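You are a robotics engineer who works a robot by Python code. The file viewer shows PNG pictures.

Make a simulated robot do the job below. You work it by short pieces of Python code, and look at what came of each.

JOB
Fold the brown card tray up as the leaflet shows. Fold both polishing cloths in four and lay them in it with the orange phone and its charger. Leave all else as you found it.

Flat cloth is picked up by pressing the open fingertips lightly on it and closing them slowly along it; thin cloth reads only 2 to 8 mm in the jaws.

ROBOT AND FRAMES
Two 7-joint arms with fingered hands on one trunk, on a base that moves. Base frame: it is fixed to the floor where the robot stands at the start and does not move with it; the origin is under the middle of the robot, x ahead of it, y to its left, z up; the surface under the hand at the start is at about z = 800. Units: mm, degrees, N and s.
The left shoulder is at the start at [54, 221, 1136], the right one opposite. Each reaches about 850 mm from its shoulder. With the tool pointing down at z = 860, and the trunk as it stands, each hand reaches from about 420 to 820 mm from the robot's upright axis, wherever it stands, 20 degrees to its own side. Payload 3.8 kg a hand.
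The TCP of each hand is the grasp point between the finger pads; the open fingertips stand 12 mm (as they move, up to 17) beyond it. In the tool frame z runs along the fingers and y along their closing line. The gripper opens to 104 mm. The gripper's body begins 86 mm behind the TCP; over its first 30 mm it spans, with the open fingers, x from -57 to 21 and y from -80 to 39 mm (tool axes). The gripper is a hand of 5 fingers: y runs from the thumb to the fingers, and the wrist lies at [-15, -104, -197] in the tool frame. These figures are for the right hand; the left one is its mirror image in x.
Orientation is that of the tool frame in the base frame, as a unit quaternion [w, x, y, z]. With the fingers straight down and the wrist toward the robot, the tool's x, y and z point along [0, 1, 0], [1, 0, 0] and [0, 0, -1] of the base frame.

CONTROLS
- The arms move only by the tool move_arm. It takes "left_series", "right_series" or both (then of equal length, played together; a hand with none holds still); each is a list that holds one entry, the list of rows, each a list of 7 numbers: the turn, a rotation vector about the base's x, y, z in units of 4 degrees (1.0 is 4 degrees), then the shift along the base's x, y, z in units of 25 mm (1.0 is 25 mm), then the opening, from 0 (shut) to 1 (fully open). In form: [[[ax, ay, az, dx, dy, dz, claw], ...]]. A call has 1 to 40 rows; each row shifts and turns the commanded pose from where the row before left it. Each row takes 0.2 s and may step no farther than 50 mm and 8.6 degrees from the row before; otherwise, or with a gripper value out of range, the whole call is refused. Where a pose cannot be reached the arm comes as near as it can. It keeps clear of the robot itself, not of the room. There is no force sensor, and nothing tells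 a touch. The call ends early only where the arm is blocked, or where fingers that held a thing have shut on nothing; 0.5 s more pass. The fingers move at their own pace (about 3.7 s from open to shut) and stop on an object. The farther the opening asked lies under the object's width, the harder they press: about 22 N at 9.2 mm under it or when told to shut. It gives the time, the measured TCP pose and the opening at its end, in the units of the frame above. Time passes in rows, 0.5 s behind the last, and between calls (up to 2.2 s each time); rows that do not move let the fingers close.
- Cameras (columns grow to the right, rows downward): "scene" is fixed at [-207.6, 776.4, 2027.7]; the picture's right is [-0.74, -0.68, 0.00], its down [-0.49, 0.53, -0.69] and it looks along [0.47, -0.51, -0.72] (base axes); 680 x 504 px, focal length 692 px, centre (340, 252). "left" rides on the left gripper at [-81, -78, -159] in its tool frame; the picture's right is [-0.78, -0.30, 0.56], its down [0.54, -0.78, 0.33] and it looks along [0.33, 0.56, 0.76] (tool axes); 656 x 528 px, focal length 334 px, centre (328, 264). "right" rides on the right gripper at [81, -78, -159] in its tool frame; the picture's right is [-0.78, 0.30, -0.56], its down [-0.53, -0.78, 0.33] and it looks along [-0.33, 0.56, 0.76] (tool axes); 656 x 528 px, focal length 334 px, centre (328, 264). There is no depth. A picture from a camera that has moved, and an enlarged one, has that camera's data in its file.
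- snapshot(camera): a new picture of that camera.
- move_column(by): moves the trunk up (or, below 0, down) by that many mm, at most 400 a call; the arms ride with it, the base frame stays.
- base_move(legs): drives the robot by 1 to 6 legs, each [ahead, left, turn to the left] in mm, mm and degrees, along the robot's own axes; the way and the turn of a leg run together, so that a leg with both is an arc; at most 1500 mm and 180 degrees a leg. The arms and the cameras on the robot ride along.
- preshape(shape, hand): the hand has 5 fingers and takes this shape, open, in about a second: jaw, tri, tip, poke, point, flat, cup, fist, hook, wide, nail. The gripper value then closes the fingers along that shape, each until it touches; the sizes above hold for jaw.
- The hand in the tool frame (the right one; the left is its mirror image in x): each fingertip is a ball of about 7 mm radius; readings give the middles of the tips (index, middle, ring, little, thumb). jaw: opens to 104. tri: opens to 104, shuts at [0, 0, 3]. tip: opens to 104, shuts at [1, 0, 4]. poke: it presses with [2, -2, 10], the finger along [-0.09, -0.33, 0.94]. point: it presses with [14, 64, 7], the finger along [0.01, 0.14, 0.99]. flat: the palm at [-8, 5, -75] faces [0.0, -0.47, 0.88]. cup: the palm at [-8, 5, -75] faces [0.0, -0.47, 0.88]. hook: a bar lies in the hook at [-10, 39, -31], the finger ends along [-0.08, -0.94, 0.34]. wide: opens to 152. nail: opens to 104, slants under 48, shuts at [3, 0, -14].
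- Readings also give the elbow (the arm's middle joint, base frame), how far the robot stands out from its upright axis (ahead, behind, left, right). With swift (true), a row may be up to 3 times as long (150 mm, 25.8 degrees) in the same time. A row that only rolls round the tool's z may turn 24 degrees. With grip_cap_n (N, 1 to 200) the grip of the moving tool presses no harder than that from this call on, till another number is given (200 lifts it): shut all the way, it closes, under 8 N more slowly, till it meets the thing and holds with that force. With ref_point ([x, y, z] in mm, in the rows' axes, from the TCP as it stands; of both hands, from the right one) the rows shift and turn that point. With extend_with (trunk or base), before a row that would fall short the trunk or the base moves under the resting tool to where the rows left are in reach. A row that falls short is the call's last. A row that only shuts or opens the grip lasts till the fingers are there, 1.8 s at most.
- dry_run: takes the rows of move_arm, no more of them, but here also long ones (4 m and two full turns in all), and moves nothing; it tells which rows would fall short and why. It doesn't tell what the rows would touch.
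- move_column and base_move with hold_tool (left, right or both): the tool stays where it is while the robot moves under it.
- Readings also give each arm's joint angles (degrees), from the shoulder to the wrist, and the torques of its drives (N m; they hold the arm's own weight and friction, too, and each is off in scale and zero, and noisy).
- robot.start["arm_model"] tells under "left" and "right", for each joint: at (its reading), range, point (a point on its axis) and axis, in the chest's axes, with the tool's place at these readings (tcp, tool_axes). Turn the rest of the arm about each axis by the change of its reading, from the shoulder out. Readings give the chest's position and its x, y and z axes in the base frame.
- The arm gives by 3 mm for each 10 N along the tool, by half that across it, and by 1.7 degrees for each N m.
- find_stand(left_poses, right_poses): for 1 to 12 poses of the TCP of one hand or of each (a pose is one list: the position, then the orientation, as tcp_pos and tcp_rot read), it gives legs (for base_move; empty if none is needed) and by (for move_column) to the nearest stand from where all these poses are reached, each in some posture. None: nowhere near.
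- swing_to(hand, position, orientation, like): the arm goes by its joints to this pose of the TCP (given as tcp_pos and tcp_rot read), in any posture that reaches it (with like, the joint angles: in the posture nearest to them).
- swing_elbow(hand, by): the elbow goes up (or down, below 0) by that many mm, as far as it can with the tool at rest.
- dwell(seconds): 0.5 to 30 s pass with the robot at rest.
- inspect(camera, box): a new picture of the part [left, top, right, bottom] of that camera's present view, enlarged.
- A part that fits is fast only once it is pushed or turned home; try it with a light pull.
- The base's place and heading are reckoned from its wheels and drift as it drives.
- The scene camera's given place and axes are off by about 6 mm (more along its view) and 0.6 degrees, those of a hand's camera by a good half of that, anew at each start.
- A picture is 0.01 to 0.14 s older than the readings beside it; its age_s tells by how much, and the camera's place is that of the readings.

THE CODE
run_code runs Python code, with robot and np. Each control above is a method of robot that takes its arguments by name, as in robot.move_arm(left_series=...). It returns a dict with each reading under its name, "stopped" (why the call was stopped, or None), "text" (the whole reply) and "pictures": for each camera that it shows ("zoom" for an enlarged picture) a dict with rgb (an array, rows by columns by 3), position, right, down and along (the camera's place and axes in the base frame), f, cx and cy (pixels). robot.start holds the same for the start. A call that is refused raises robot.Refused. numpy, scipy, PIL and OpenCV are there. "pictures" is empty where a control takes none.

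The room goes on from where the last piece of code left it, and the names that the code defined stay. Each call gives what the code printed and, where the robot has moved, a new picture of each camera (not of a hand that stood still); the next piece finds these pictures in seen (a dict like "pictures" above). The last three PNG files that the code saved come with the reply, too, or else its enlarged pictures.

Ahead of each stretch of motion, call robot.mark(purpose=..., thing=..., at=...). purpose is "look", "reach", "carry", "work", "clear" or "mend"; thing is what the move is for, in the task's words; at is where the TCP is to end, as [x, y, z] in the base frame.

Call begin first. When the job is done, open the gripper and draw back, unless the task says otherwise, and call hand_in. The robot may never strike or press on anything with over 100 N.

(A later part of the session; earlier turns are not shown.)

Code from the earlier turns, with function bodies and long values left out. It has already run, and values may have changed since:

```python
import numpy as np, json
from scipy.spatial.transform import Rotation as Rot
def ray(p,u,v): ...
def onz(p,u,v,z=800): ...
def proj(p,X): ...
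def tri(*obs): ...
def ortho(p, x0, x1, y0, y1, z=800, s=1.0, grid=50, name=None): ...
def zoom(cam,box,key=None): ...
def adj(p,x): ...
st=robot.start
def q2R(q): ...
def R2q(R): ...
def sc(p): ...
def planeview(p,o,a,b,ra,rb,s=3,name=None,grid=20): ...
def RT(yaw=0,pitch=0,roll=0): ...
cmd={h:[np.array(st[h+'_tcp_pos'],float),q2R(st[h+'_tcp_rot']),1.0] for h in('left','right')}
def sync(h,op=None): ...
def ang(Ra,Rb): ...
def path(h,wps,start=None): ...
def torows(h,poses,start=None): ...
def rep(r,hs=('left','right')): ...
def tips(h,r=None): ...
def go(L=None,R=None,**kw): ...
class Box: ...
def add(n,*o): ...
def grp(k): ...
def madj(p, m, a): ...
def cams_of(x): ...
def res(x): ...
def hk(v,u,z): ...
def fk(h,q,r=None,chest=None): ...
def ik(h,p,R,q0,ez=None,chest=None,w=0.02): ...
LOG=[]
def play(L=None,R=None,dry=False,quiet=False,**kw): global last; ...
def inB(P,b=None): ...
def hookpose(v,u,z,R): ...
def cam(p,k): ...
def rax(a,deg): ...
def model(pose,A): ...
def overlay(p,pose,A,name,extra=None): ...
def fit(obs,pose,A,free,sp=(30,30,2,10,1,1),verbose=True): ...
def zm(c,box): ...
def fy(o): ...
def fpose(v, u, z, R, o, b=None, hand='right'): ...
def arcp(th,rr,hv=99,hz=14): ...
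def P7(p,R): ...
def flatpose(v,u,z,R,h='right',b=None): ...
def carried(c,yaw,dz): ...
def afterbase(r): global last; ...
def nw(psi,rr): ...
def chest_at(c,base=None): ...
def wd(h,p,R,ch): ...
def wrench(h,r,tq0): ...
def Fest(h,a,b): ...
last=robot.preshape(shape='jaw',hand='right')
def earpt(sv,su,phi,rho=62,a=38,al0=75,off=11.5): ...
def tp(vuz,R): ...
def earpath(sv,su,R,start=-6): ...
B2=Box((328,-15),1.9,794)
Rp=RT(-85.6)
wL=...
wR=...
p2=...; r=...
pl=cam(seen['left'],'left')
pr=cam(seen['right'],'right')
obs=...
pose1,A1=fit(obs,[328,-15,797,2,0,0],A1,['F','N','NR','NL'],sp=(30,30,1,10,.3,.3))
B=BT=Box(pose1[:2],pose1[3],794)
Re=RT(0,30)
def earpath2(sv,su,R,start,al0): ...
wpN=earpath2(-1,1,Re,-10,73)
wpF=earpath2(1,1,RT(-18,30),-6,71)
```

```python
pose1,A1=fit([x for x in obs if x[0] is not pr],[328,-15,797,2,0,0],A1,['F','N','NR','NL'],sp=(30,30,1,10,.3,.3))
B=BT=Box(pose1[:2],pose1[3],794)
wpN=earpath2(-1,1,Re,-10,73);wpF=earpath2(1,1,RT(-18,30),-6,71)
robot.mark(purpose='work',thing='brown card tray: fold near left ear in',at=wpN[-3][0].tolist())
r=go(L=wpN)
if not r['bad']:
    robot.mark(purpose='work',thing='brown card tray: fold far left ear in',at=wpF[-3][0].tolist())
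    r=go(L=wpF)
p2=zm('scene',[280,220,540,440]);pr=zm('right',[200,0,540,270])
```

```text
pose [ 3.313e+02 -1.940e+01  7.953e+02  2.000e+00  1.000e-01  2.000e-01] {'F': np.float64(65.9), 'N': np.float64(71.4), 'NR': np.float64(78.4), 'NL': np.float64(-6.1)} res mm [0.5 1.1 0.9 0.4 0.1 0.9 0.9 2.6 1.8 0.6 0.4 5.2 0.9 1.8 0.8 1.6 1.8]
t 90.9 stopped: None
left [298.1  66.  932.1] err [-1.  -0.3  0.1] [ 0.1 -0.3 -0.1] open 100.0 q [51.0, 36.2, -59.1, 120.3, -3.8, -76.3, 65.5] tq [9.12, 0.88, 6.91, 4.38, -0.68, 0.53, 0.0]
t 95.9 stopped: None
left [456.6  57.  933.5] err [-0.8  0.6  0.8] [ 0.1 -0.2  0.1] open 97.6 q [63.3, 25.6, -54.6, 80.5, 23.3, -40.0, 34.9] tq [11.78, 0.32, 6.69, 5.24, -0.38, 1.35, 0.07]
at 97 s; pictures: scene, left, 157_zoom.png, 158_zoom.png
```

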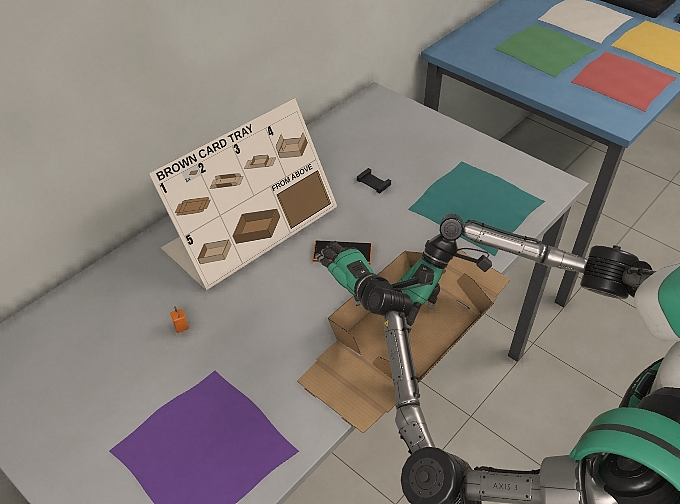

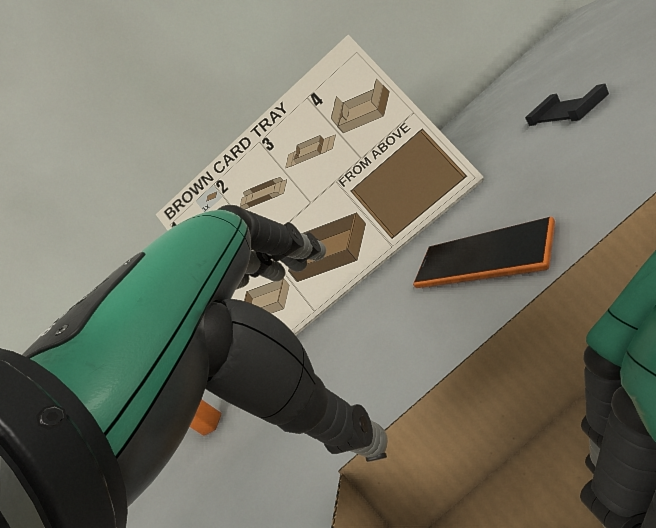

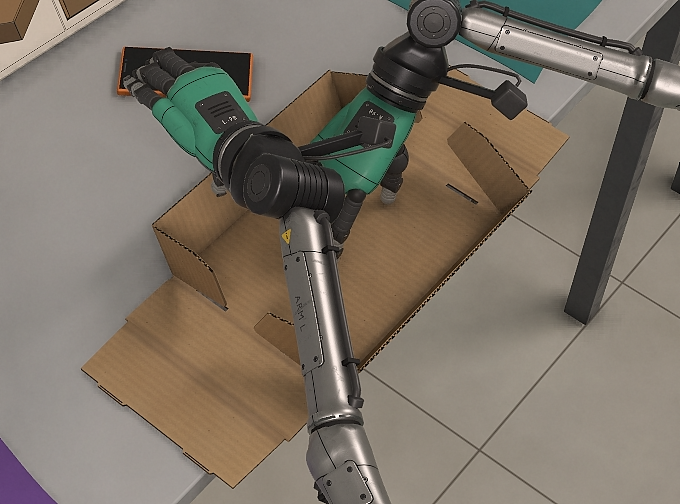

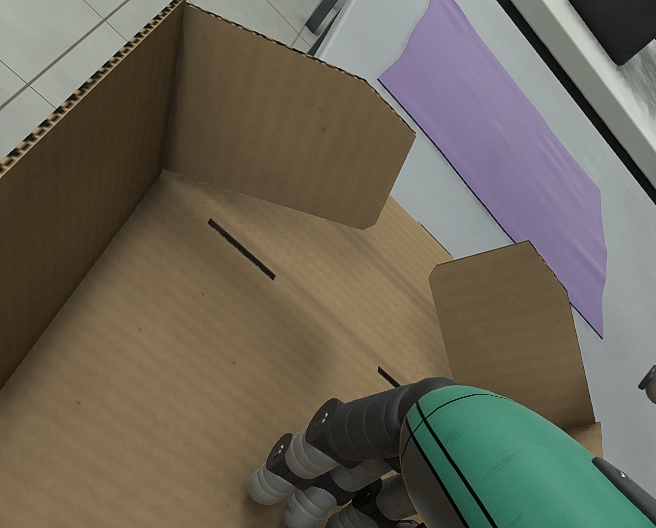

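```python
def endR(su,yaw,pitch): return RT(B.yaw-su*yaw,pitch)
def midtip(su,o): return np.array([su*11.,fy(o),4.])
def thumbtip(o): return np.array([0,-(7.8+52*o),2.8])
def epF(su,v,s,z,yaw,pitch,o,n=-1):
    R=endR(su,yaw,pitch);return (B(v,su*(136.5+s),z)-R@midtip(su,o),R,o,n)
def epT(su,v,s,z,pitch,o,n=-1):
    R=endR(su,90,pitch);return (B(v,su*(136.5+s),z)-R@thumbtip(o),R,o,n)
def raise_path(su,o=.55):
    w=[]
    for psi,v,yaw,pit,n in[(-2,-77,20,57,-2),(14,-69,24,57,-2),(29,-61,32,57,-2),(43,-55,42,56,-2),(55,-46,54,55,-2),(66,-30,67,54,-2),(76,-12,79,53,-2),(85,5,90,52,-2)]:
        a=np.radians(psi);w.append(epF(su,v,3.5+92*np.cos(a),5+92*np.sin(a),yaw,pit,o,n))
    w.append(epF(su,5,-8,100,90,52,o,-1));w.append(epT(su,-6,15,46,52,o,-2))
    return w
su=1
appL=[epF(su,-30,85,135,20,45,.7,-5),epF(su,-122,95,50,20,57,.55,-4),epF(su,-120,93,-20,20,57,.55,-3),epF(su,-77,92,-21,20,57,.55,-2)]
upL=raise_path(su)
go(L=appL+upL,dry=True)
q=np.array(last['left_joint angles'])
for i,(p,R,o) in enumerate(path('left',appL+upL)):
    q,e,ea,el=ik('left',p,R,q)
    if i%2==0: print(i,q.round(),round(e,1),el.round(),'thumb',inB(p+R@thumbtip(o))[0],'wrist',inB(p+R@np.array([15,-104,-197]))[0])
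```

```text
every row is in reach
left fingertips at the last pose, as now bent (base frame): [[315.0, 74.0, 915.0], [332.0, 73.0, 916.0], [349.0, 76.0, 919.0], [363.0, 93.0, 929.0], [318.0, 148.0, 824.0]]
0 [ 55.  34. -51.  93.  18. -39.  39.] 0.0 [-21. 359. 988.] thumb [ 46.7 117.3  99.1] wrist [-87.7 182.3 240.9]
2 [ 34.  50. -41. 113.   7. -32.  49.] 0.0 [-112.  422.  976.] thumb [-22.9 174.9  85.8] wrist [-175.   246.3  207.4]
4 [ -2.  55. -13. 126.  -8. -19.  58.] 0.0 [-226.  445.  974.] thumb [-92.8 232.7  73.8] wrist [-260.2  309.5  172.8]
6 [-19.  38.  -3. 124. -20.  -3.  52.] 0.0 [-300.  383.  928.] thumb [-128.   233.7   31.6] wrist [-306.5  314.7  107.8]
8 [-27.  22.   2. 118. -23.  16.  42.] 0.0 [-351.  315.  910.] thumb [-163.6  234.9   -9.8] wrist [-350.6  318.9   42.3]
10 [-24.  18.   1. 109. -24.  23.  39.] 0.0 [-341.  295.  897.] thumb [-162.3  233.6  -56.5] wrist [-349.2  317.6   -4.4]
12 [-18.  17.  -1. 101. -24.  25.  38.] 0.0 [-315.  288.  883.] thumb [-140.1  232.4  -80.3] wrist [-327.1  316.4  -28.2]
14 [-15.  18.  -2. 100. -24.  23.  40.] 0.0 [-298.  297.  880.] thumb [-118.6  233.7  -69.4] wrist [-305.6  317.7  -17.3]
16 [-15.  23.  -3. 104. -24.  20.  43.] 0.0 [-296.  319.  888.] thumb [-114.5  235.5  -45.3] wrist [-298.3  326.     6.8]
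18 [-12.  32.  -5. 105. -22.  20.  50.] 0.0 [-277.  358.  903.] thumb [-105.7  234.1  -21.4] wrist [-279.1  343.3   30.7]
20 [ -6.  42. -10. 103. -21.  24.  57.] 0.0 [-247.  397.  926.] thumb [-97.1 229.7  -0.8] wrist [-250.9  364.3   53.1]
22 [  5.  49. -17.  98. -22.  33.  66.] 0.0 [-206.  423.  948.] thumb [-86.5 223.7  15.3] wrist [-211.2  384.6   72.7]
24 [ 20.  50. -27.  87. -27.  47.  74.] 0.0 [-154.  424.  959.] thumb [-68.5 216.9  26.7] wrist [-154.9  400.    87.7]
26 [ 37.  44. -35.  70. -33.  64.  79.] 0.0 [-93. 402. 965.] thumb [-44.2 208.5  34.4] wrist [-88.6 404.9  98.9]
28 [ 53.  33. -42.  47. -38.  82.  79.] 0.0 [-24. 358. 984.] thumb [-18.7 198.6  39. ] wrist [-22.9 398.8 107. ]
30 [ 62.  25. -45.  33. -41.  90.  76.] 0.0 [  14.  320. 1003.] thumb [ -6.  173.9  43.9] wrist [  9.  372.9 113.6]
32 [ 60.  25. -45.  37. -41.  86.  78.] 0.0 [ 10. 318. 997.] thumb [ -6.  151.5  46. ] wrist [  9.  350.6 115.7]
at 100 s; pictures: scene
```

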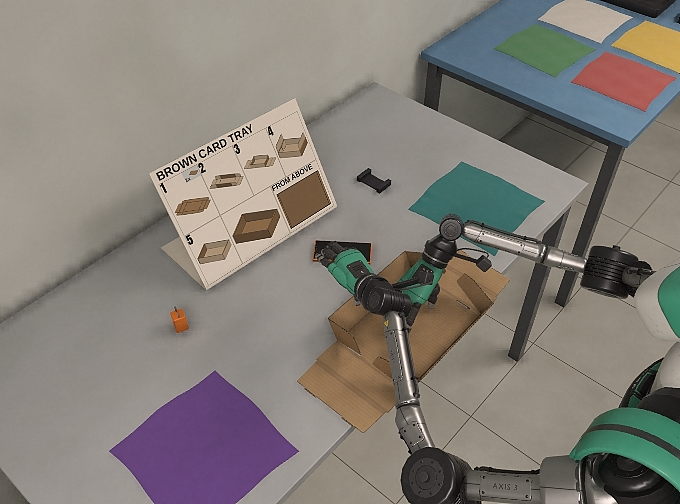

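```python
appL=[epF(su,-30,85,160,20,45,.7,-5),epF(su,-122,95,60,20,57,.55,-4),epF(su,-120,93,-20,20,57,.55,-3),epF(su,-78,92,-23,20,57,.55,-2)]
robot.mark(purpose='reach',thing='brown card tray: left end flap',at=appL[-1][0].tolist())
r=go(L=appL,R=[(cmd['right'][0]-[0,0,4],None,None,-4)]);print(inB(tips('left')),r['left_elbow'])
p2=zm('scene',[290,330,450,490])
```

```text
t 103.9 stopped: None
left [219.2 204.  743.5] err [-0.9  1.2  0.3] [-0.1 -0.4  0.2] open 57.1 q [-14.2, 12.8, 1.5, 97.4, -34.2, 27.0, 45.2] tq [3.32, 2.31, 2.26, 8.57, 0.25, 1.13, 0.03]
right [328.5 -39.6 810.6] err [ 2.6  3.5 14.6] [ 0.6 -0.4  0.1] open 81.8 q [61.1, 13.5, -41.3, 57.4, 73.8, -80.4, -66.8] tq [4.2, 2.15, -1.21, -1.37, -1.53, -0.1, -0.22]
[[ -84.8  213.2  -22.4]
 [ -79.4  229.1  -22.2]
 [ -76.7  246.   -19.8]
 [ -80.2  264.2  -12.1]
 [-120.2  233.1  -83.8]] [-296.1, 271.0, 873.0]
at 104 s; pictures: scene, left, 163_zoom.png
```

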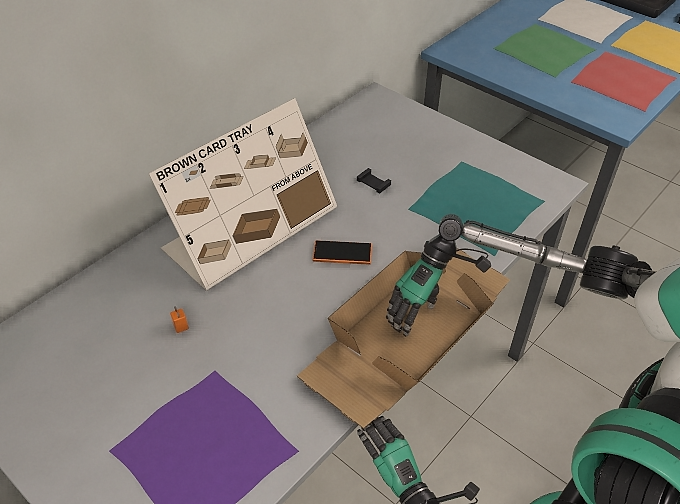

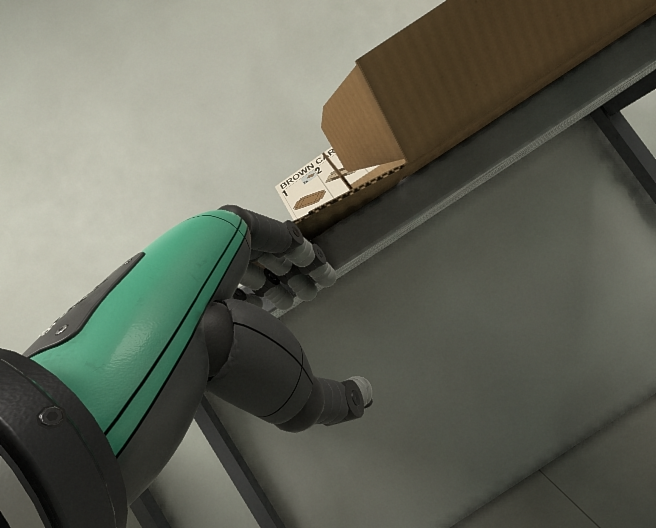

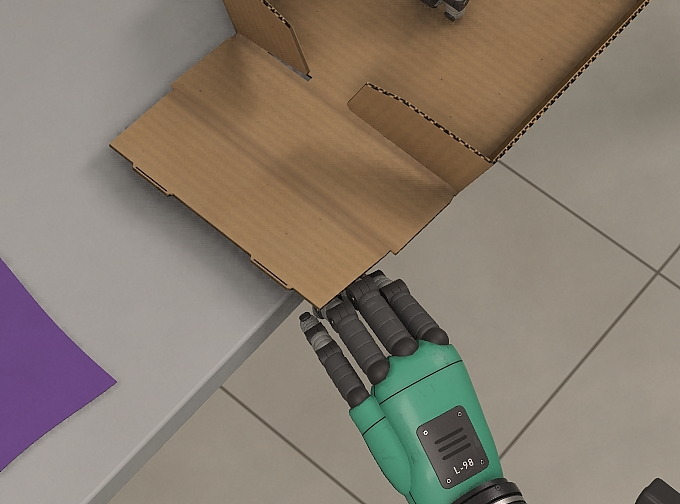

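```python
robot.mark(purpose='work',thing='brown card tray: raise left end wall',at=upL[-1][0].tolist())
r=go(L=upL[:6]);print(inB(tips('left')),r['left_elbow'])
p2=zm('scene',[270,280,470,440]);pr=zm('right',[200,0,540,270])
```

```text
t 106.8 stopped: None
left [274.  175.4 856.8] err [-0.8  1.2  0.3] [ 0.1 -0.1 -0.1] open 57.8 q [26.6, 44.9, -26.3, 79.4, -35.4, 57.0, 80.1] tq [8.22, 6.98, 6.23, 5.8, 0.75, 0.38, 0.04]
[[-46.8 171.9  89.2]
 [-31.1 178.8  89.2]
 [-17.3 187.6  92.3]
 [ -6.1 202.1 100.6]
 [-57.6 214.4  30.6]] [-125.8, 408.0, 951.1]
at 107 s; pictures: scene, left, 166_zoom.png, 167_zoom.png
```

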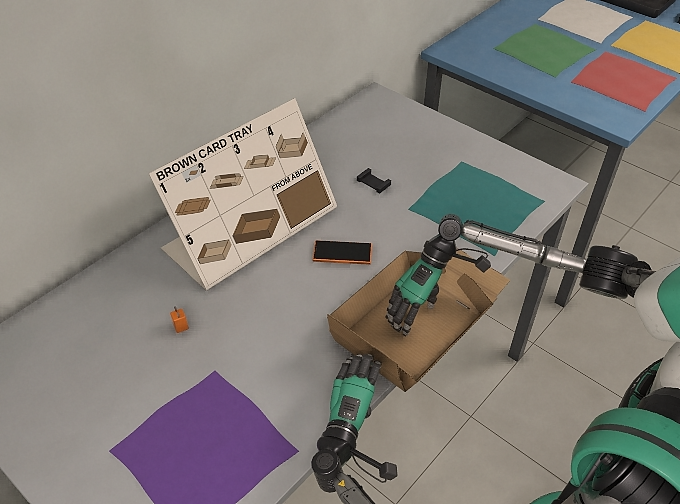

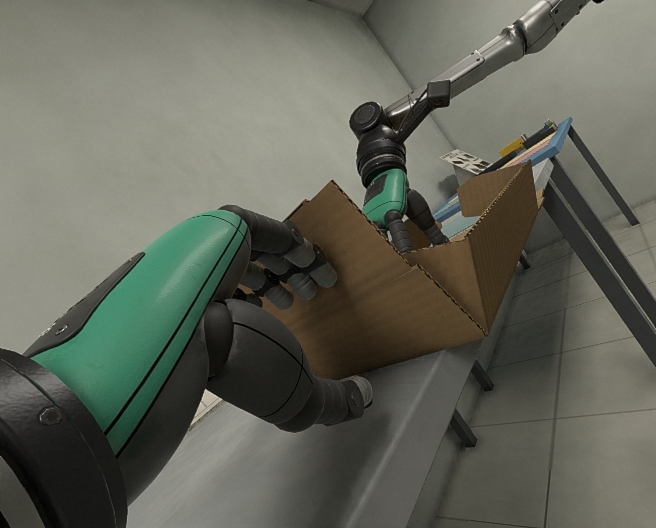

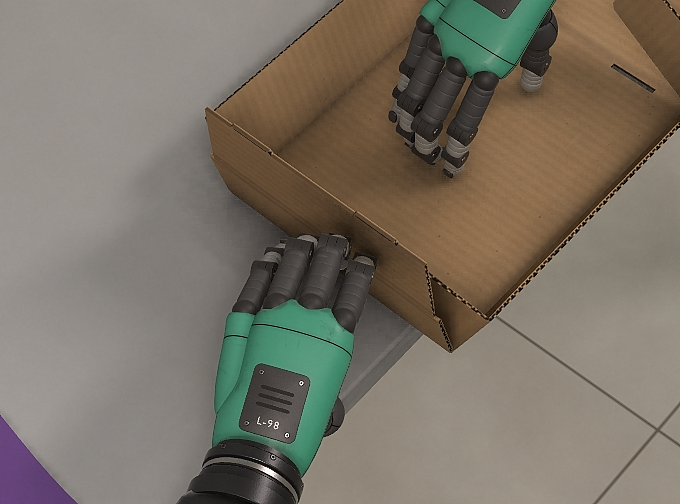

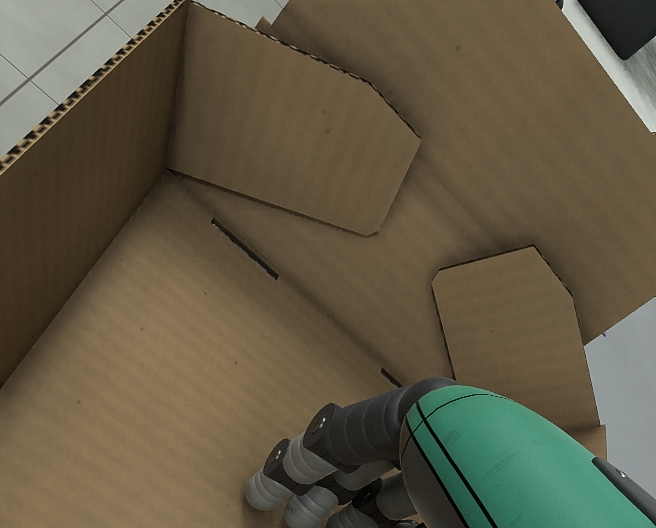

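```python
r=go(L=upL[6:]);print(inB(tips('left')),r['left_elbow'])
p2=zm('scene',[270,280,470,440]);pr=zm('right',[200,0,540,270])
```

```text
t 108.5 stopped: None
left [319.2 114.2 872.5] err [-1.4  2.6  2.1] [-0.2 -0.2 -0. ] open 58.0 q [59.0, 24.4, -41.0, 38.4, -44.3, 86.9, 79.0] tq [11.35, 0.17, 3.04, 5.31, 0.65, 0.06, 0.0]
[[-13.7 108.1 104.7]
 [  3.5 109.8 104. ]
 [ 19.5 111.9 107.4]
 [ 35.4 120.5 116. ]
 [ -7.1 154.   46.9]] [10.0, 318.0, 992.0]
at 109 s; pictures: scene, left, 170_zoom.png, 171_zoom.png
```

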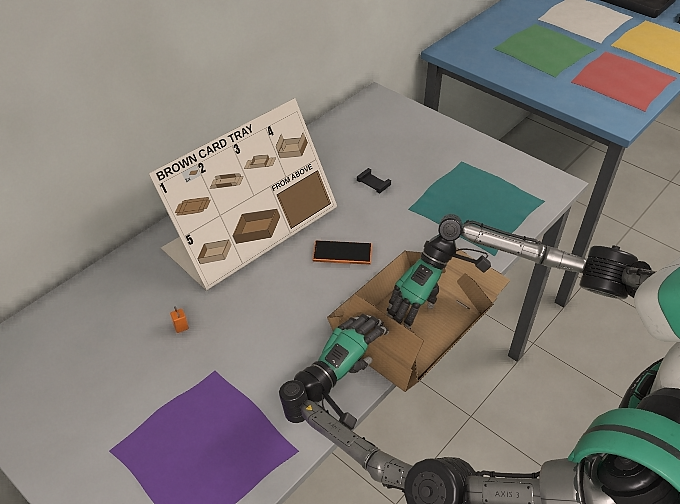

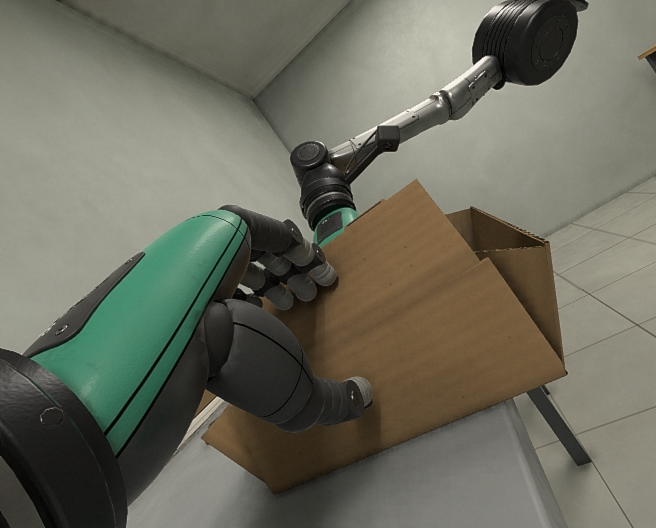

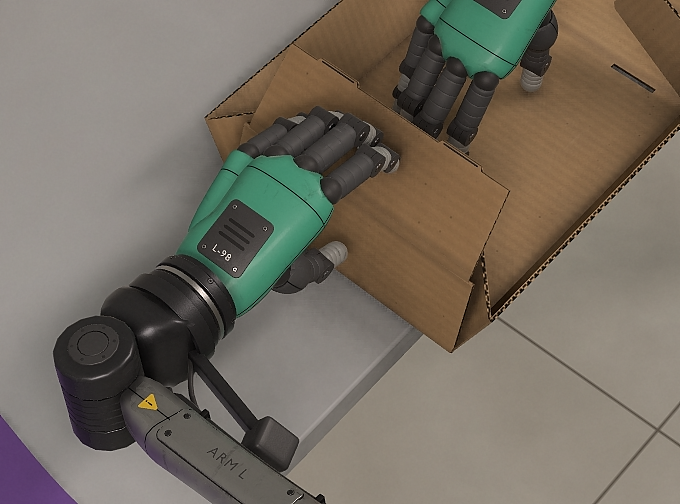

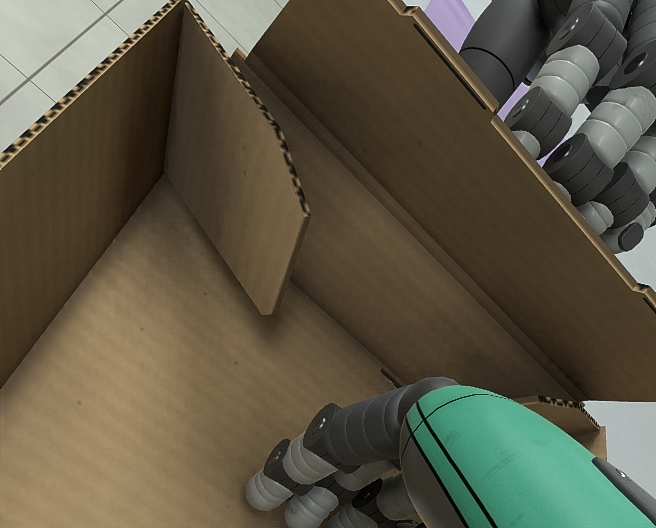

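```python
pl=cam(seen['left'],'left')
obs=[(p2,'inL_N',509,191),(p2,'inL_F',292,42),(p2,'outL_N',470,284),(p2,'wallFL',206,117),(p2,'wallNL',492,319),(p2,'slotNR_i',612,66),(p2,'slotNR_o',655,91),(p2,'baseNL',454,350),
(pl,'inL_N',416,180),(pl,'outL_N',488,258),(pl,'baseNL',566,375),(pl,'baseFL',274,493),(pl,'wallFL',202,438),(pl,'wallNL',549,242)]
pose2,A2=fit(obs,pose1,dict(A1,L=95,Lt=20,Li=20,NL=110,FL=110),['F','N','L','Lt','Li'],sp=(5,5,1,2,.3,.3))
overlay(pr,pose2,A2,'a.png',tips('left'))
pan,pt=model(pose2,A2);print({k:inB(pt[k])[0].tolist() for k in('outL_N','inL_N','baseNL','earNL_tip','earNL_ch')})
```

```text
pose [ 3.316e+02 -1.850e+01  7.960e+02  1.300e+00 -1.000e-01  5.000e-01] {'F': np.float64(66.6), 'N': np.float64(68.1), 'L': np.float64(103.6), 'Lt': np.float64(18.7), 'Li': np.float64(2.3)} res mm [0.4 1.4 2.3 1.3 1.5 1.5 0.4 1.4 0.8 1.8 2.2 2.6 1.6 2.3]
{'outL_N': [-95.5, 126.7, 64.7], 'inL_N': [-88.9, 88.5, 119.4], 'baseNL': [-96.2, 138.7, 3.3], 'earNL_tip': [-33.2, 105.9, 74.2], 'earNL_ch': [-59.2, 114.8, 76.5]}
at 109 s; pictures: a.png
```

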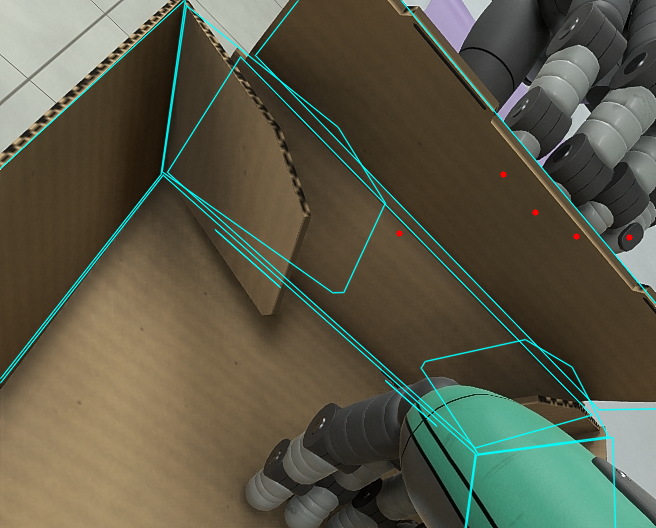

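```python
def greg(h,r):
    p,R,Ps,As=fk(h,r[h+'_joint angles'],r);s=1 if h=='left' else -1
    g=np.array([0,0,9.81]);cols=[]
    def pm(P,n): return np.array([np.cross(As[i],(P-Ps[i])/1000)@g if i<n else 0 for i in range(7)])
    w=p+R@np.array([15*s,-104,-197])
    cols=[pm(Ps[3],3),pm(w,4),pm(p,7),pm(p+R@np.array([100*s,0,0]),7)-pm(p,7),pm(p+R@np.array([0,100,0]),7)-pm(p,7),pm(p+R@np.array([0,0,100]),7)-pm(p,7)]
    return np.array(cols).T
for i,l in enumerate(LOG): print(i,l['time'],end='; ')
free={'left':[st]+[l for l in LOG if l['time'] in(32.5,42.5,85.4,90.9,95.9)],'right':[st]+[l for l in LOG if l['time'] in(17.0,27.9,38.2,42.5,54.8,62.0,67.8,76.7)]}
GM={}
def fitg():
  for h in free:
    A=np.vstack([np.c_[greg(h,r),np.eye(7)] for r in free[h]]);b=np.concatenate([r[h+'_joint torques'] for r in free[h]])
    w=np.tile(1/np.array([1,1,.7,.7,.2,.2,.1]),len(free[h]))
    Aw=np.vstack([A*w[:,None],np.c_[np.zeros((7,6)),np.diag(1/np.array([.5,.5,.4,.4,.1,.1,.05]))]]);bw=np.r_[b*w,np.zeros(7)]
    GM[h]=np.linalg.lstsq(Aw,bw,rcond=None)[0];print(h,GM[h].round(2),(b-A@GM[h]).reshape(-1,7).std(0).round(2))
print();fitg()
def force(h,r=None,at=None):
    """force the hand exerts on the world"""
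    r=r or last;p,R,Ps,As=fk(h,r[h+'_joint angles'],r);P=p if at is None else at
    J=np.cross(As,P-Ps)/1000;d=np.array(r[h+'_joint torques'])-np.c_[greg(h,r),np.eye(7)]@GM[h];w=1/np.array([1,1,.7,.7,.3,.3,.2])
    return np.linalg.lstsq(J*w[:,None],d*w,rcond=None)[0].round(1)
for l in LOG[-3:]: print(force('left',l,tips('left',l)[1]),force('right',l))
```

```text
0 9.6; 1 11.6; 2 14.6; 3 15.5; 4 17.0; 5 21.3; 6 23.3; 7 27.9; 8 32.5; 9 35.4; 10 38.2; 11 42.5; 12 49.5; 13 54.8; 14 57.4; 15 59.7; 16 62.0; 17 67.8; 18 76.7; 19 85.4; 20 90.9; 21 95.9; 22 103.9; 23 106.8; 24 108.5; 
left [ 2.0900e+00  8.0840e+01 -7.9110e+01 -1.1870e+01  8.3280e+01  1.5712e+02
 -9.1000e-01  6.4000e-01  4.5000e-01  2.7000e-01  3.0000e-02  1.9000e-01
  1.0000e-02] [0.61 1.16 0.3  0.44 0.16 0.15 0.03]
right [ 2.6400e+00 -6.4840e+01  6.6960e+01  1.0000e+01 -6.9130e+01 -1.3096e+02
  2.6000e-01  2.0000e-02  1.8000e-01 -5.0000e-02  0.0000e+00 -0.0000e+00
  1.0000e-02] [0.39 0.39 0.27 0.17 0.06 0.05 0.03]
[ 1.  -0.2  1.5] [  1.    1.4 -25.2]
[-0.7  0.3 -0. ] [ -0.1   1.5 -26.6]
[ 0.9 -4.9 -2.8] [ -0.5   2.  -26.2]
at 109 s; pictures: none, as the robot has not moved
```

```python
def rollp(su,F,T,n=-1,v=-6):
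    d=np.array(F,float)-np.array(T,float);D=np.hypot(*d);pit=np.degrees(np.arctan2(d[1],-d[0]))
    return epT(su,v,T[0],T[1],pit,max(0,(D-15.1)/103.7),n)
wp=[rollp(su,(-29,92),(15,46),-2),rollp(su,(-35,79),(14,46),-2),rollp(su,(-40,68),(14,45),-2),rollp(su,(-41,60),(14,44),-2)]
robot.mark(purpose='work',thing='brown card tray: roll left inner wall over the ears',at=wp[-1][0].tolist())
r=go(L=wp);print(inB(tips('left')),force('left'))
p2=zm('scene',[270,280,470,440]);pr=zm('right',[200,0,540,270])
```

```text
t 110.6 stopped: None
left [320.5 102.9 855.1] err [-0.4 -0.9  6.3] [-0.9 -0.6 -0.2] open 42.0 q [67.4, 32.0, -57.6, 61.1, -67.3, 72.0, 102.7] tq [9.02, 2.88, 3.07, 1.98, -0.4, -0.13, 0.0]
[[-12.9  91.6  65.3]
 [  4.6  93.8  66.2]
 [ 20.4  95.   69.7]
 [ 36.7  95.9  82. ]
 [ -6.6 150.5  50.2]] [ 1.2 -0.1 -8.6]
at 111 s; pictures: scene, left, 174_zoom.png, 175_zoom.png
```

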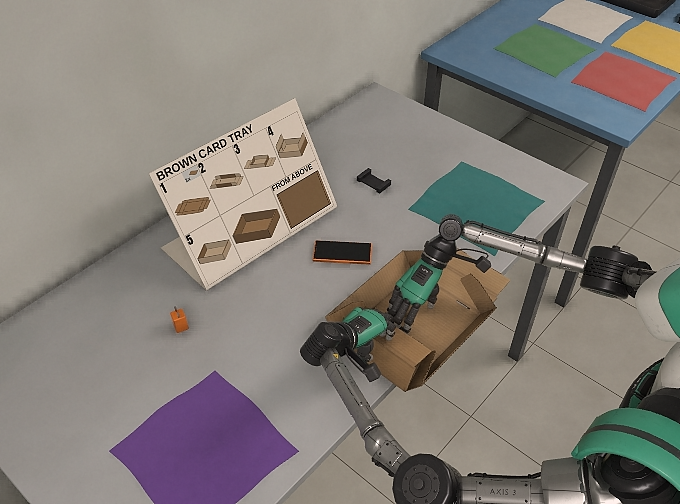

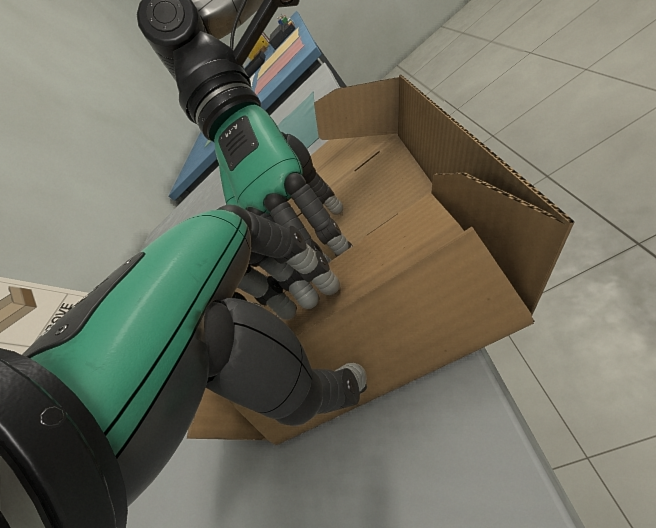

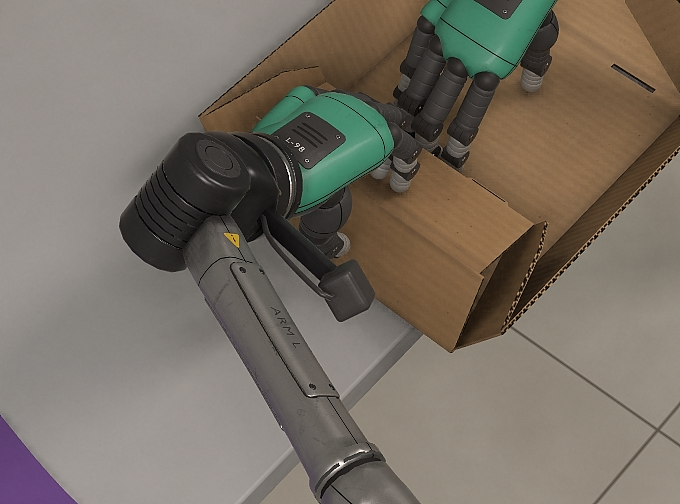

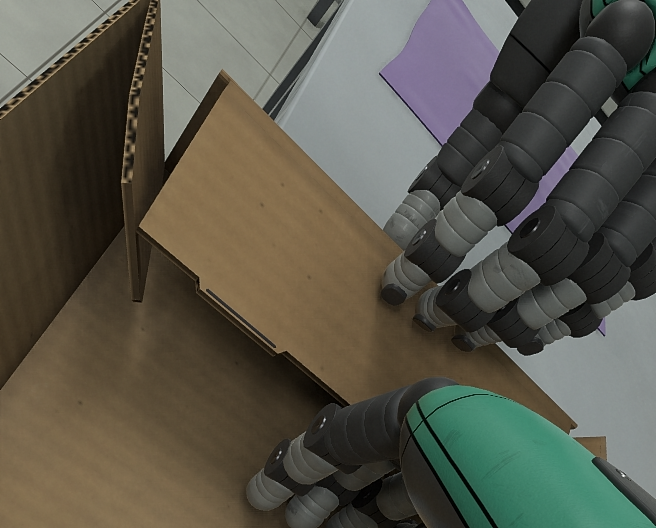

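```python
pl=cam(seen['left'],'left')
obs=[(p2,'inL_N',533,226),(p2,'outL_N',481,275),(p2,'wallFL',200,116),(p2,'wallNL',504,333),(p2,'slotNR_i',612,66),(p2,'slotNR_o',655,91),(p2,'baseNL',453,350),(p2,'earNL_tip',538,223),(p2,'earFL_tip',321,68),
(pl,'outL_N',470,228),(pl,'baseNL',533,321),(pl,'baseFL',274,444),(pl,'wallFL',188,437),(pl,'wallNL',572,222),(pl,'earNL_tip',434,174),(pl,'earNL_ch',465,174),(pl,'wallNR',399,77),(pl,'earNR_tip',315,103),(pl,'slotNR_o',380,151),(pl,'slotNR_i',354,172),
(pr,'inL_N',139,230),(pr,'earNL_tip',132,181),(pr,'earNL_in',141,299),(pr,'outL_N',222,72)]
pose2,A2=fit(obs,pose1,dict(A1,L=105,Lt=50,Li=40,NL=150,FL=150),['F','N','L','Lt','Li','NL','FL'],sp=(5,5,1,2,.3,.3))
overlay(pr,pose2,A2,'a.png',tips('left'));overlay(p2,pose2,A2,'b.png',tips('left'))
pan,pt=model(pose2,A2);print({k:inB(pt[k])[0].tolist() for k in('outL_N','inL_N','baseNL','earNL_tip','earNL_ch','earNL_in','earFL_tip')})
```

```text
pose [ 3.305e+02 -1.730e+01  7.974e+02  1.200e+00 -6.000e-01  4.000e-01] {'F': np.float64(60.9), 'N': np.float64(57.7), 'L': np.float64(115.3), 'Lt': np.float64(60.2), 'Li': np.float64(21.6), 'NL': np.float64(163.0), 'FL': np.float64(163.2)} res mm [0.2 2.2 1.1 0.9 2.1 0.8 2.  4.4 2.9 0.4 2.5 1.9 3.3 0.9 2.5 1.8 2.8 0.4
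 2.4 0.4 0.6 1.  0.4 1.9]
{'outL_N': [-96.0, 116.0, 62.5], 'inL_N': [-90.2, 52.0, 44.7], 'baseNL': [-97.0, 140.1, 5.4], 'earNL_tip': [-98.4, 52.2, 54.9], 'earNL_ch': [-110.4, 76.2, 61.2], 'earNL_in': [-78.8, 52.1, 23.1], 'earFL_tip': [97.0, 49.2, 52.4]}
at 111 s; pictures: a.png, b.png
```

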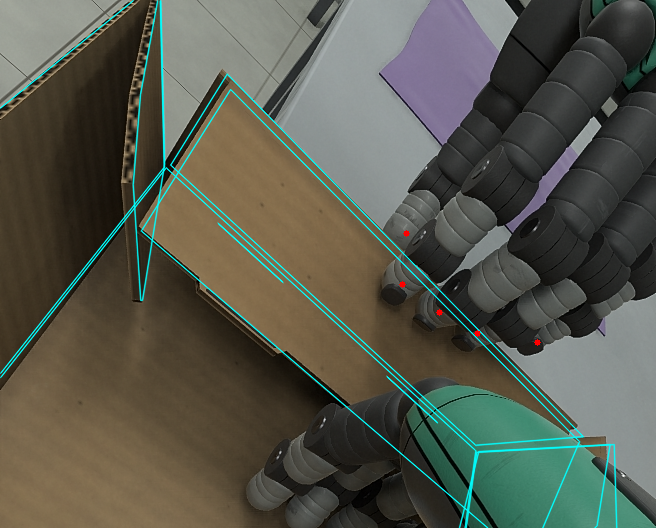

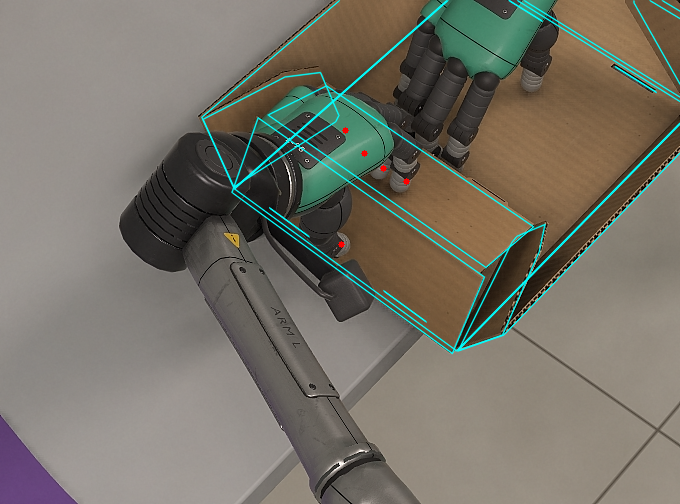

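```python
wp=[rollp(su,(-42,48),(15,41),-2),rollp(su,(-39,38),(15,36),-2),rollp(su,(-35,32),(15,33),-2)]
robot.mark(purpose='mend',thing='brown card tray: crease the left inner wall before freeing the ears',at=wp[-1][0].tolist())
r=go(L=wp);print(inB(tips('left')),force('left'))
p2=zm('scene',[270,280,470,440]);pr=zm('right',[200,0,540,270])
```

```text
t 112.3 stopped: None
left [320.6  98.4 846.6] err [-0.2 -8.1 17.3] [-2.2 -1.2 -0.3] open 40.0 q [73.9, 29.9, -66.4, 64.1, -79.5, 71.9, 114.0] tq [3.29, 9.79, -3.13, -3.17, -2.75, 2.58, -0.1]
[[-12.1  90.4  49.6]
 [  4.5  88.4  50.3]
 [ 20.7  91.7  53.9]
 [ 36.4  93.1  66.1]
 [ -6.2 138.6  50. ]] [ -5.   12.5 -19.1]
at 112 s; pictures: scene, left, 178_zoom.png, 179_zoom.png
```

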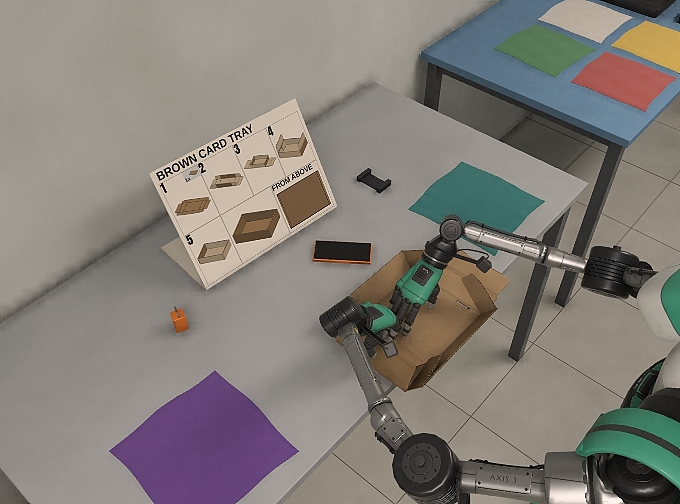

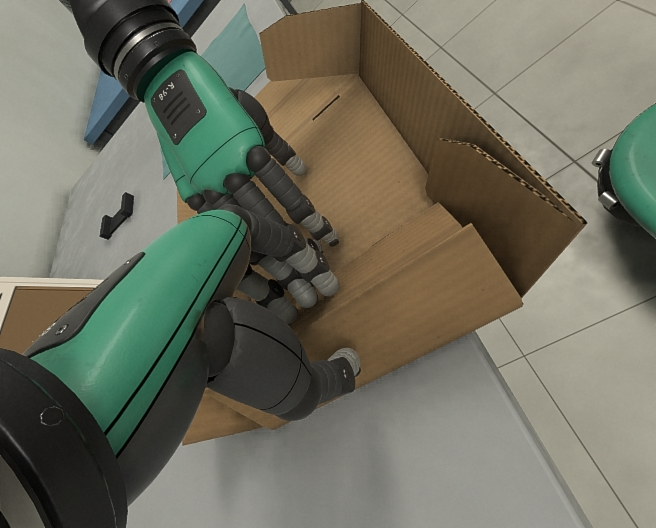

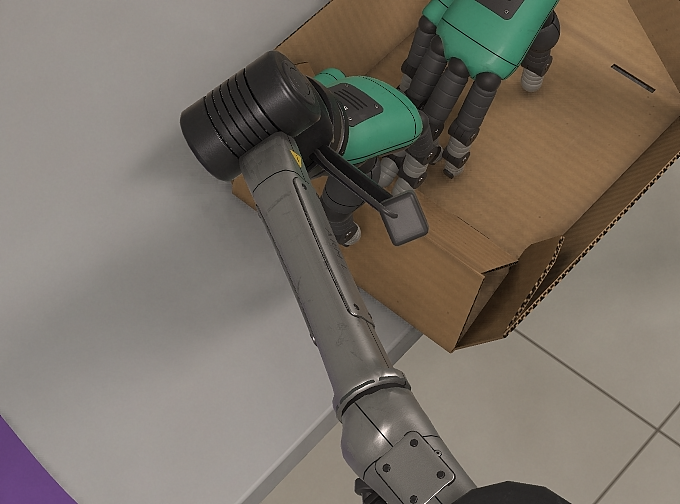

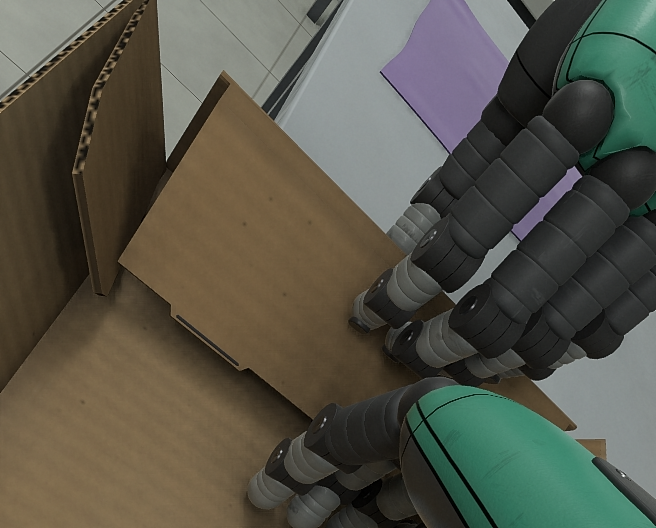

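```python
wp=[rollp(su,(-41,55),(15,43),-2),rollp(su,(-38,80),(15,47),-2),rollp(su,(-26,105),(20,52),-2),rollp(su,(-5,118),(38,60),-2),rollp(su,(20,120),(63,62),-2)]
robot.mark(purpose='mend',thing='brown card tray: release the left end wall so the ears swing back',at=wp[-1][0].tolist())
r=go(L=wp);print(inB(tips('left')),force('left'))
p2=zm('scene',[270,280,470,440]);pr=zm('right',[200,0,540,270])
```

```text
Traceback (most recent call last):
  File "code80", line 3, in <module>
    r=go(L=wp);print(inB(tips('left')),force('left'))
  File "code11", line 53, in go
    return play(path('left',L) if L else None,path('right',R) if R else None,**kw)
  File "code20", line 11, in play
    r=robot.move_arm(**{h+'_series':[torows(h,P[h][i:i+40])] for h in P},**kw)
Refused: row 3 steps farther than a row can; nothing moved
at 112 s; pictures: scene
```

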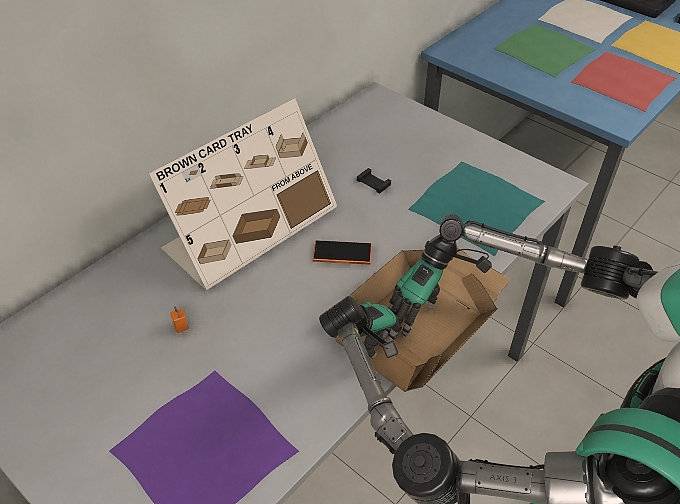

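```python
def path(h,wps,start=None):
    p,R,o=start or cmd[h];out=[]
    for w in wps:
        p1=p if w[0] is None else np.array(w[0],float);R1=R if w[1] is None else w[1];o1=o if w[2] is None else w[2]
        s=w[3] if len(w)>3 else 35
        n=max(1,int(np.ceil(max(np.linalg.norm(p1-p)/(s if s>0 else 48),ang(R,R1)/8.3))),-s)
        rv=Rot.from_matrix(R1@R.T).as_rotvec()
        for i in range(1,n+1):
            t=i/n;out.append((p+(p1-p)*t,Rot.from_rotvec(rv*t).as_matrix()@R,o+(o1-o)*t))
        p,R,o=p1,R1,o1
    return out
def sgo(L=None,R=None,**kw):
    Lp=path('left',L) if L else None;Rp=path('right',R) if R else None
    P={h:v for h,v in(('left',Lp),('right',Rp)) if v};n=max(len(v) for v in P.values())
    if n<=40:
        t=robot.dry_run(**{h+'_series':[torows(h,v+[v[-1]]*(n-len(v)))] for h,v in P.items()})['text']
        if 'every row is in reach' not in t: print(t);raise RuntimeError('not in reach')
    return play(Lp,Rp,**kw)
wp=[rollp(su,(-41,55),(15,43),-2),rollp(su,(-38,80),(15,47),-2),rollp(su,(-26,105),(20,52),-2),rollp(su,(-5,118),(38,60),-2),rollp(su,(6,120),(50,63),-1)]
r=sgo(L=wp);print(inB(tips('left')),force('left'))
p2=zm('scene',[270,280,470,440]);pr=zm('right',[200,0,540,270])
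```

```text
t 114.9 stopped: None
left [318.6 147.8 888.7] err [-0.8  1.   1.2] [-0.3 -0.2 -0. ] open 56.6 q [60.9, 27.2, -41.3, 36.9, -42.3, 90.6, 79.6] tq [12.4, 3.03, 3.73, 4.66, 0.58, 0.17, 0.05]
[[-12.4 143.1 121. ]
 [  4.4 142.5 120.7]
 [ 20.3 145.6 123.7]
 [ 35.1 153.6 132.4]
 [ -6.7 186.4  65. ]] [ 0.4 -0.6 -2.2]
at 115 s; pictures: scene, left, 185_zoom.png, 186_zoom.png
```

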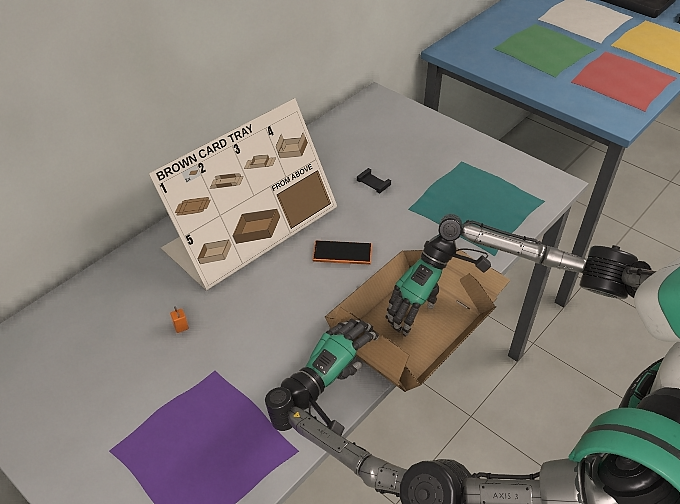

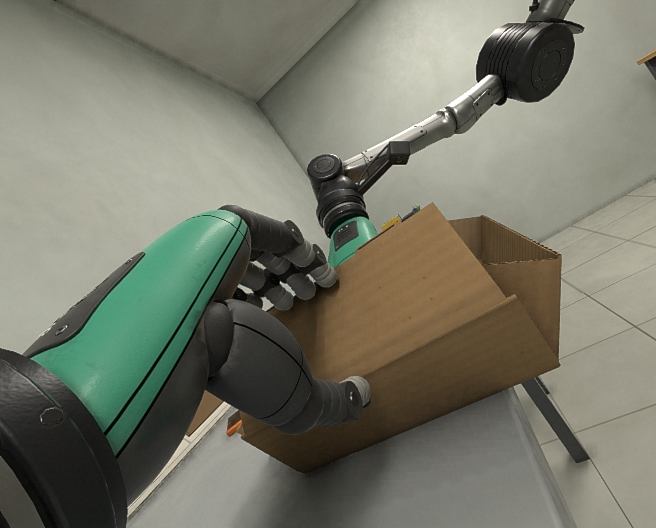

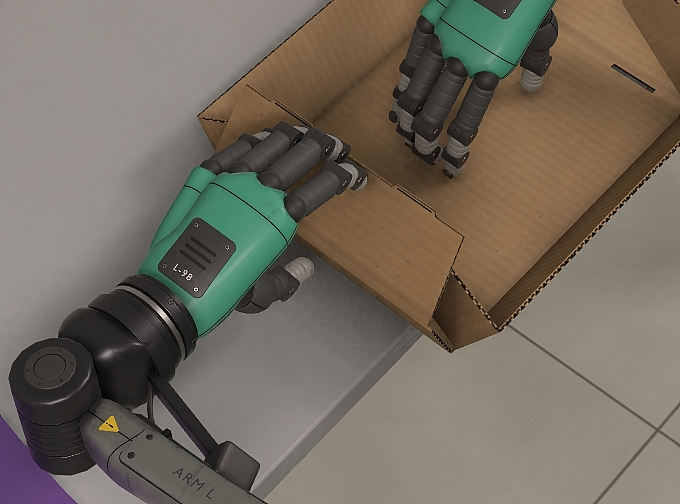

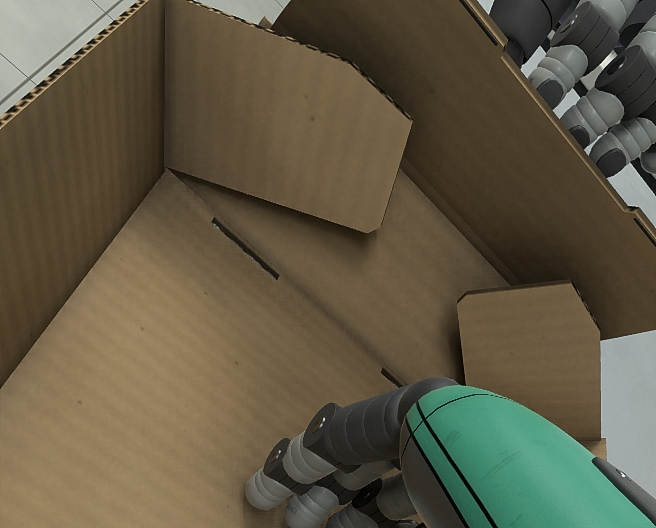

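```python
pl=cam(seen['left'],'left')
obs=[(p2,'inL_N',463,236),(p2,'inL_F',247,84),(p2,'outL_N',429,325),(p2,'wallFL',198,117),(p2,'wallNL',502,330),(p2,'slotNR_i',612,66),(p2,'slotNR_o',655,91),(p2,'baseNL',453,350),
(pl,'outL_N',514,295),(pl,'inL_N',433,203),(pl,'baseNL',558,365),(pl,'baseFL',305,473),(pl,'wallNL',561,254),(pl,'wallNR',481,215),(pl,'outL_F',242,438),
(pr,'earNL_tip',412,122),(pr,'earNL_in',376,229),(pr,'earNL_ch',352,65),(pr,'earFL_tip',570,283),(pr,'earFL_in',466,294),(pr,'earFL_ch',599,331),(pr,'wallFL',606,440),(pr,'slotNL_o',212,219),(pr,'slotNL_i',278,277)]
pose2,A2=fit(obs,pose1,dict(A1,L=60,Lt=40,Li=20,NL=85,FL=85),['F','N','L','Lt','Li','NL','FL'],sp=(5,5,1,2,.3,.3))
overlay(pr,pose2,A2,'a.png',tips('left'))
pan,pt=model(pose2,A2);print({k:inB(pt[k])[0].tolist() for k in('outL_N','inL_N','baseNL','earNL_tip','earNL_ch','earNL_in','earFL_tip','earFL_ch')})
```

```text
pose [ 3.303e+02 -1.710e+01  7.968e+02  1.500e+00 -7.000e-01  3.000e-01] {'F': np.float64(57.7), 'N': np.float64(60.5), 'L': np.float64(66.6), 'Lt': np.float64(31.5), 'Li': np.float64(25.1), 'NL': np.float64(93.6), 'FL': np.float64(90.5)} res mm [0.9 1.2 3.9 1.1 1.2 1.6 0.4 2.9 1.  0.7 3.3 2.1 0.7 0.5 1.7 1.7 1.5 0.3
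 1.1 0.2 0.6 4.8 2.4 2.2]
{'outL_N': [-96.1, 168.2, 62.8], 'inL_N': [-88.7, 133.8, 119.3], 'baseNL': [-97.8, 139.9, 4.6], 'earNL_tip': [-38.9, 133.1, 85.6], 'earNL_ch': [-66.4, 134.9, 83.9], 'earNL_in': [-20.9, 133.0, 52.9], 'earFL_tip': [45.7, 137.1, 87.4], 'earFL_ch': [73.1, 137.1, 83.6]}
at 115 s; pictures: a.png
```

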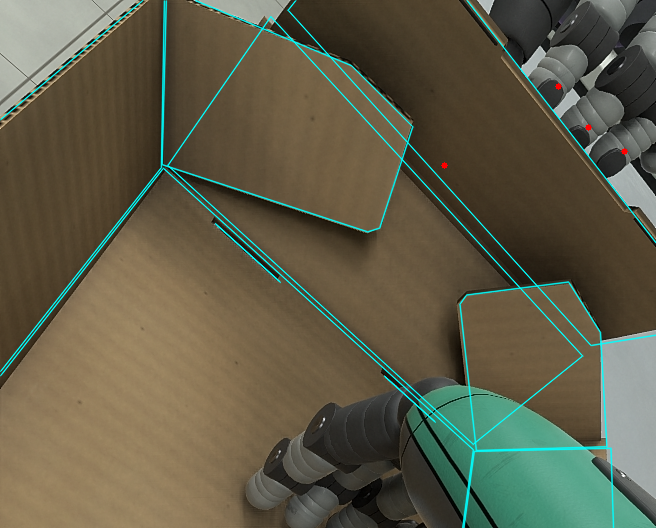

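```python
wp=[rollp(su,(2,114),(43,56),-1),rollp(su,(-10,113),(33,53),-1),rollp(su,(-27,107),(23,50),-2),rollp(su,(-43,96),(16,47),-2),rollp(su,(-52,84),(14,46),-2),rollp(su,(-52,76),(14,46),-2)]
robot.mark(purpose='work',thing='brown card tray: roll left inner wall over the ears',at=wp[-1][0].tolist())
r=sgo(L=wp);print(inB(tips('left')),force('left'))
p2=zm('scene',[270,280,470,440]);pr=zm('right',[200,0,540,270])
```

```text
t 117.5 stopped: None
left [320.3  99.  862.6] err [-0.8  0.3  4.9] [-0.4 -0.6  0.2] open 58.0 q [64.9, 32.1, -54.8, 59.3, -60.7, 72.0, 97.8] tq [9.07, 2.8, 3.63, 1.77, -0.56, -0.45, -0.14]
[[-12.5  83.8  80.8]
 [  3.5  81.2  81.2]
 [ 21.6  85.3  84.5]
 [ 35.   89.1  95.8]
 [ -6.7 149.6  50.6]] [ 2.9 -0.3 -8.7]
at 117 s; pictures: scene, left, 190_zoom.png, 191_zoom.png
```

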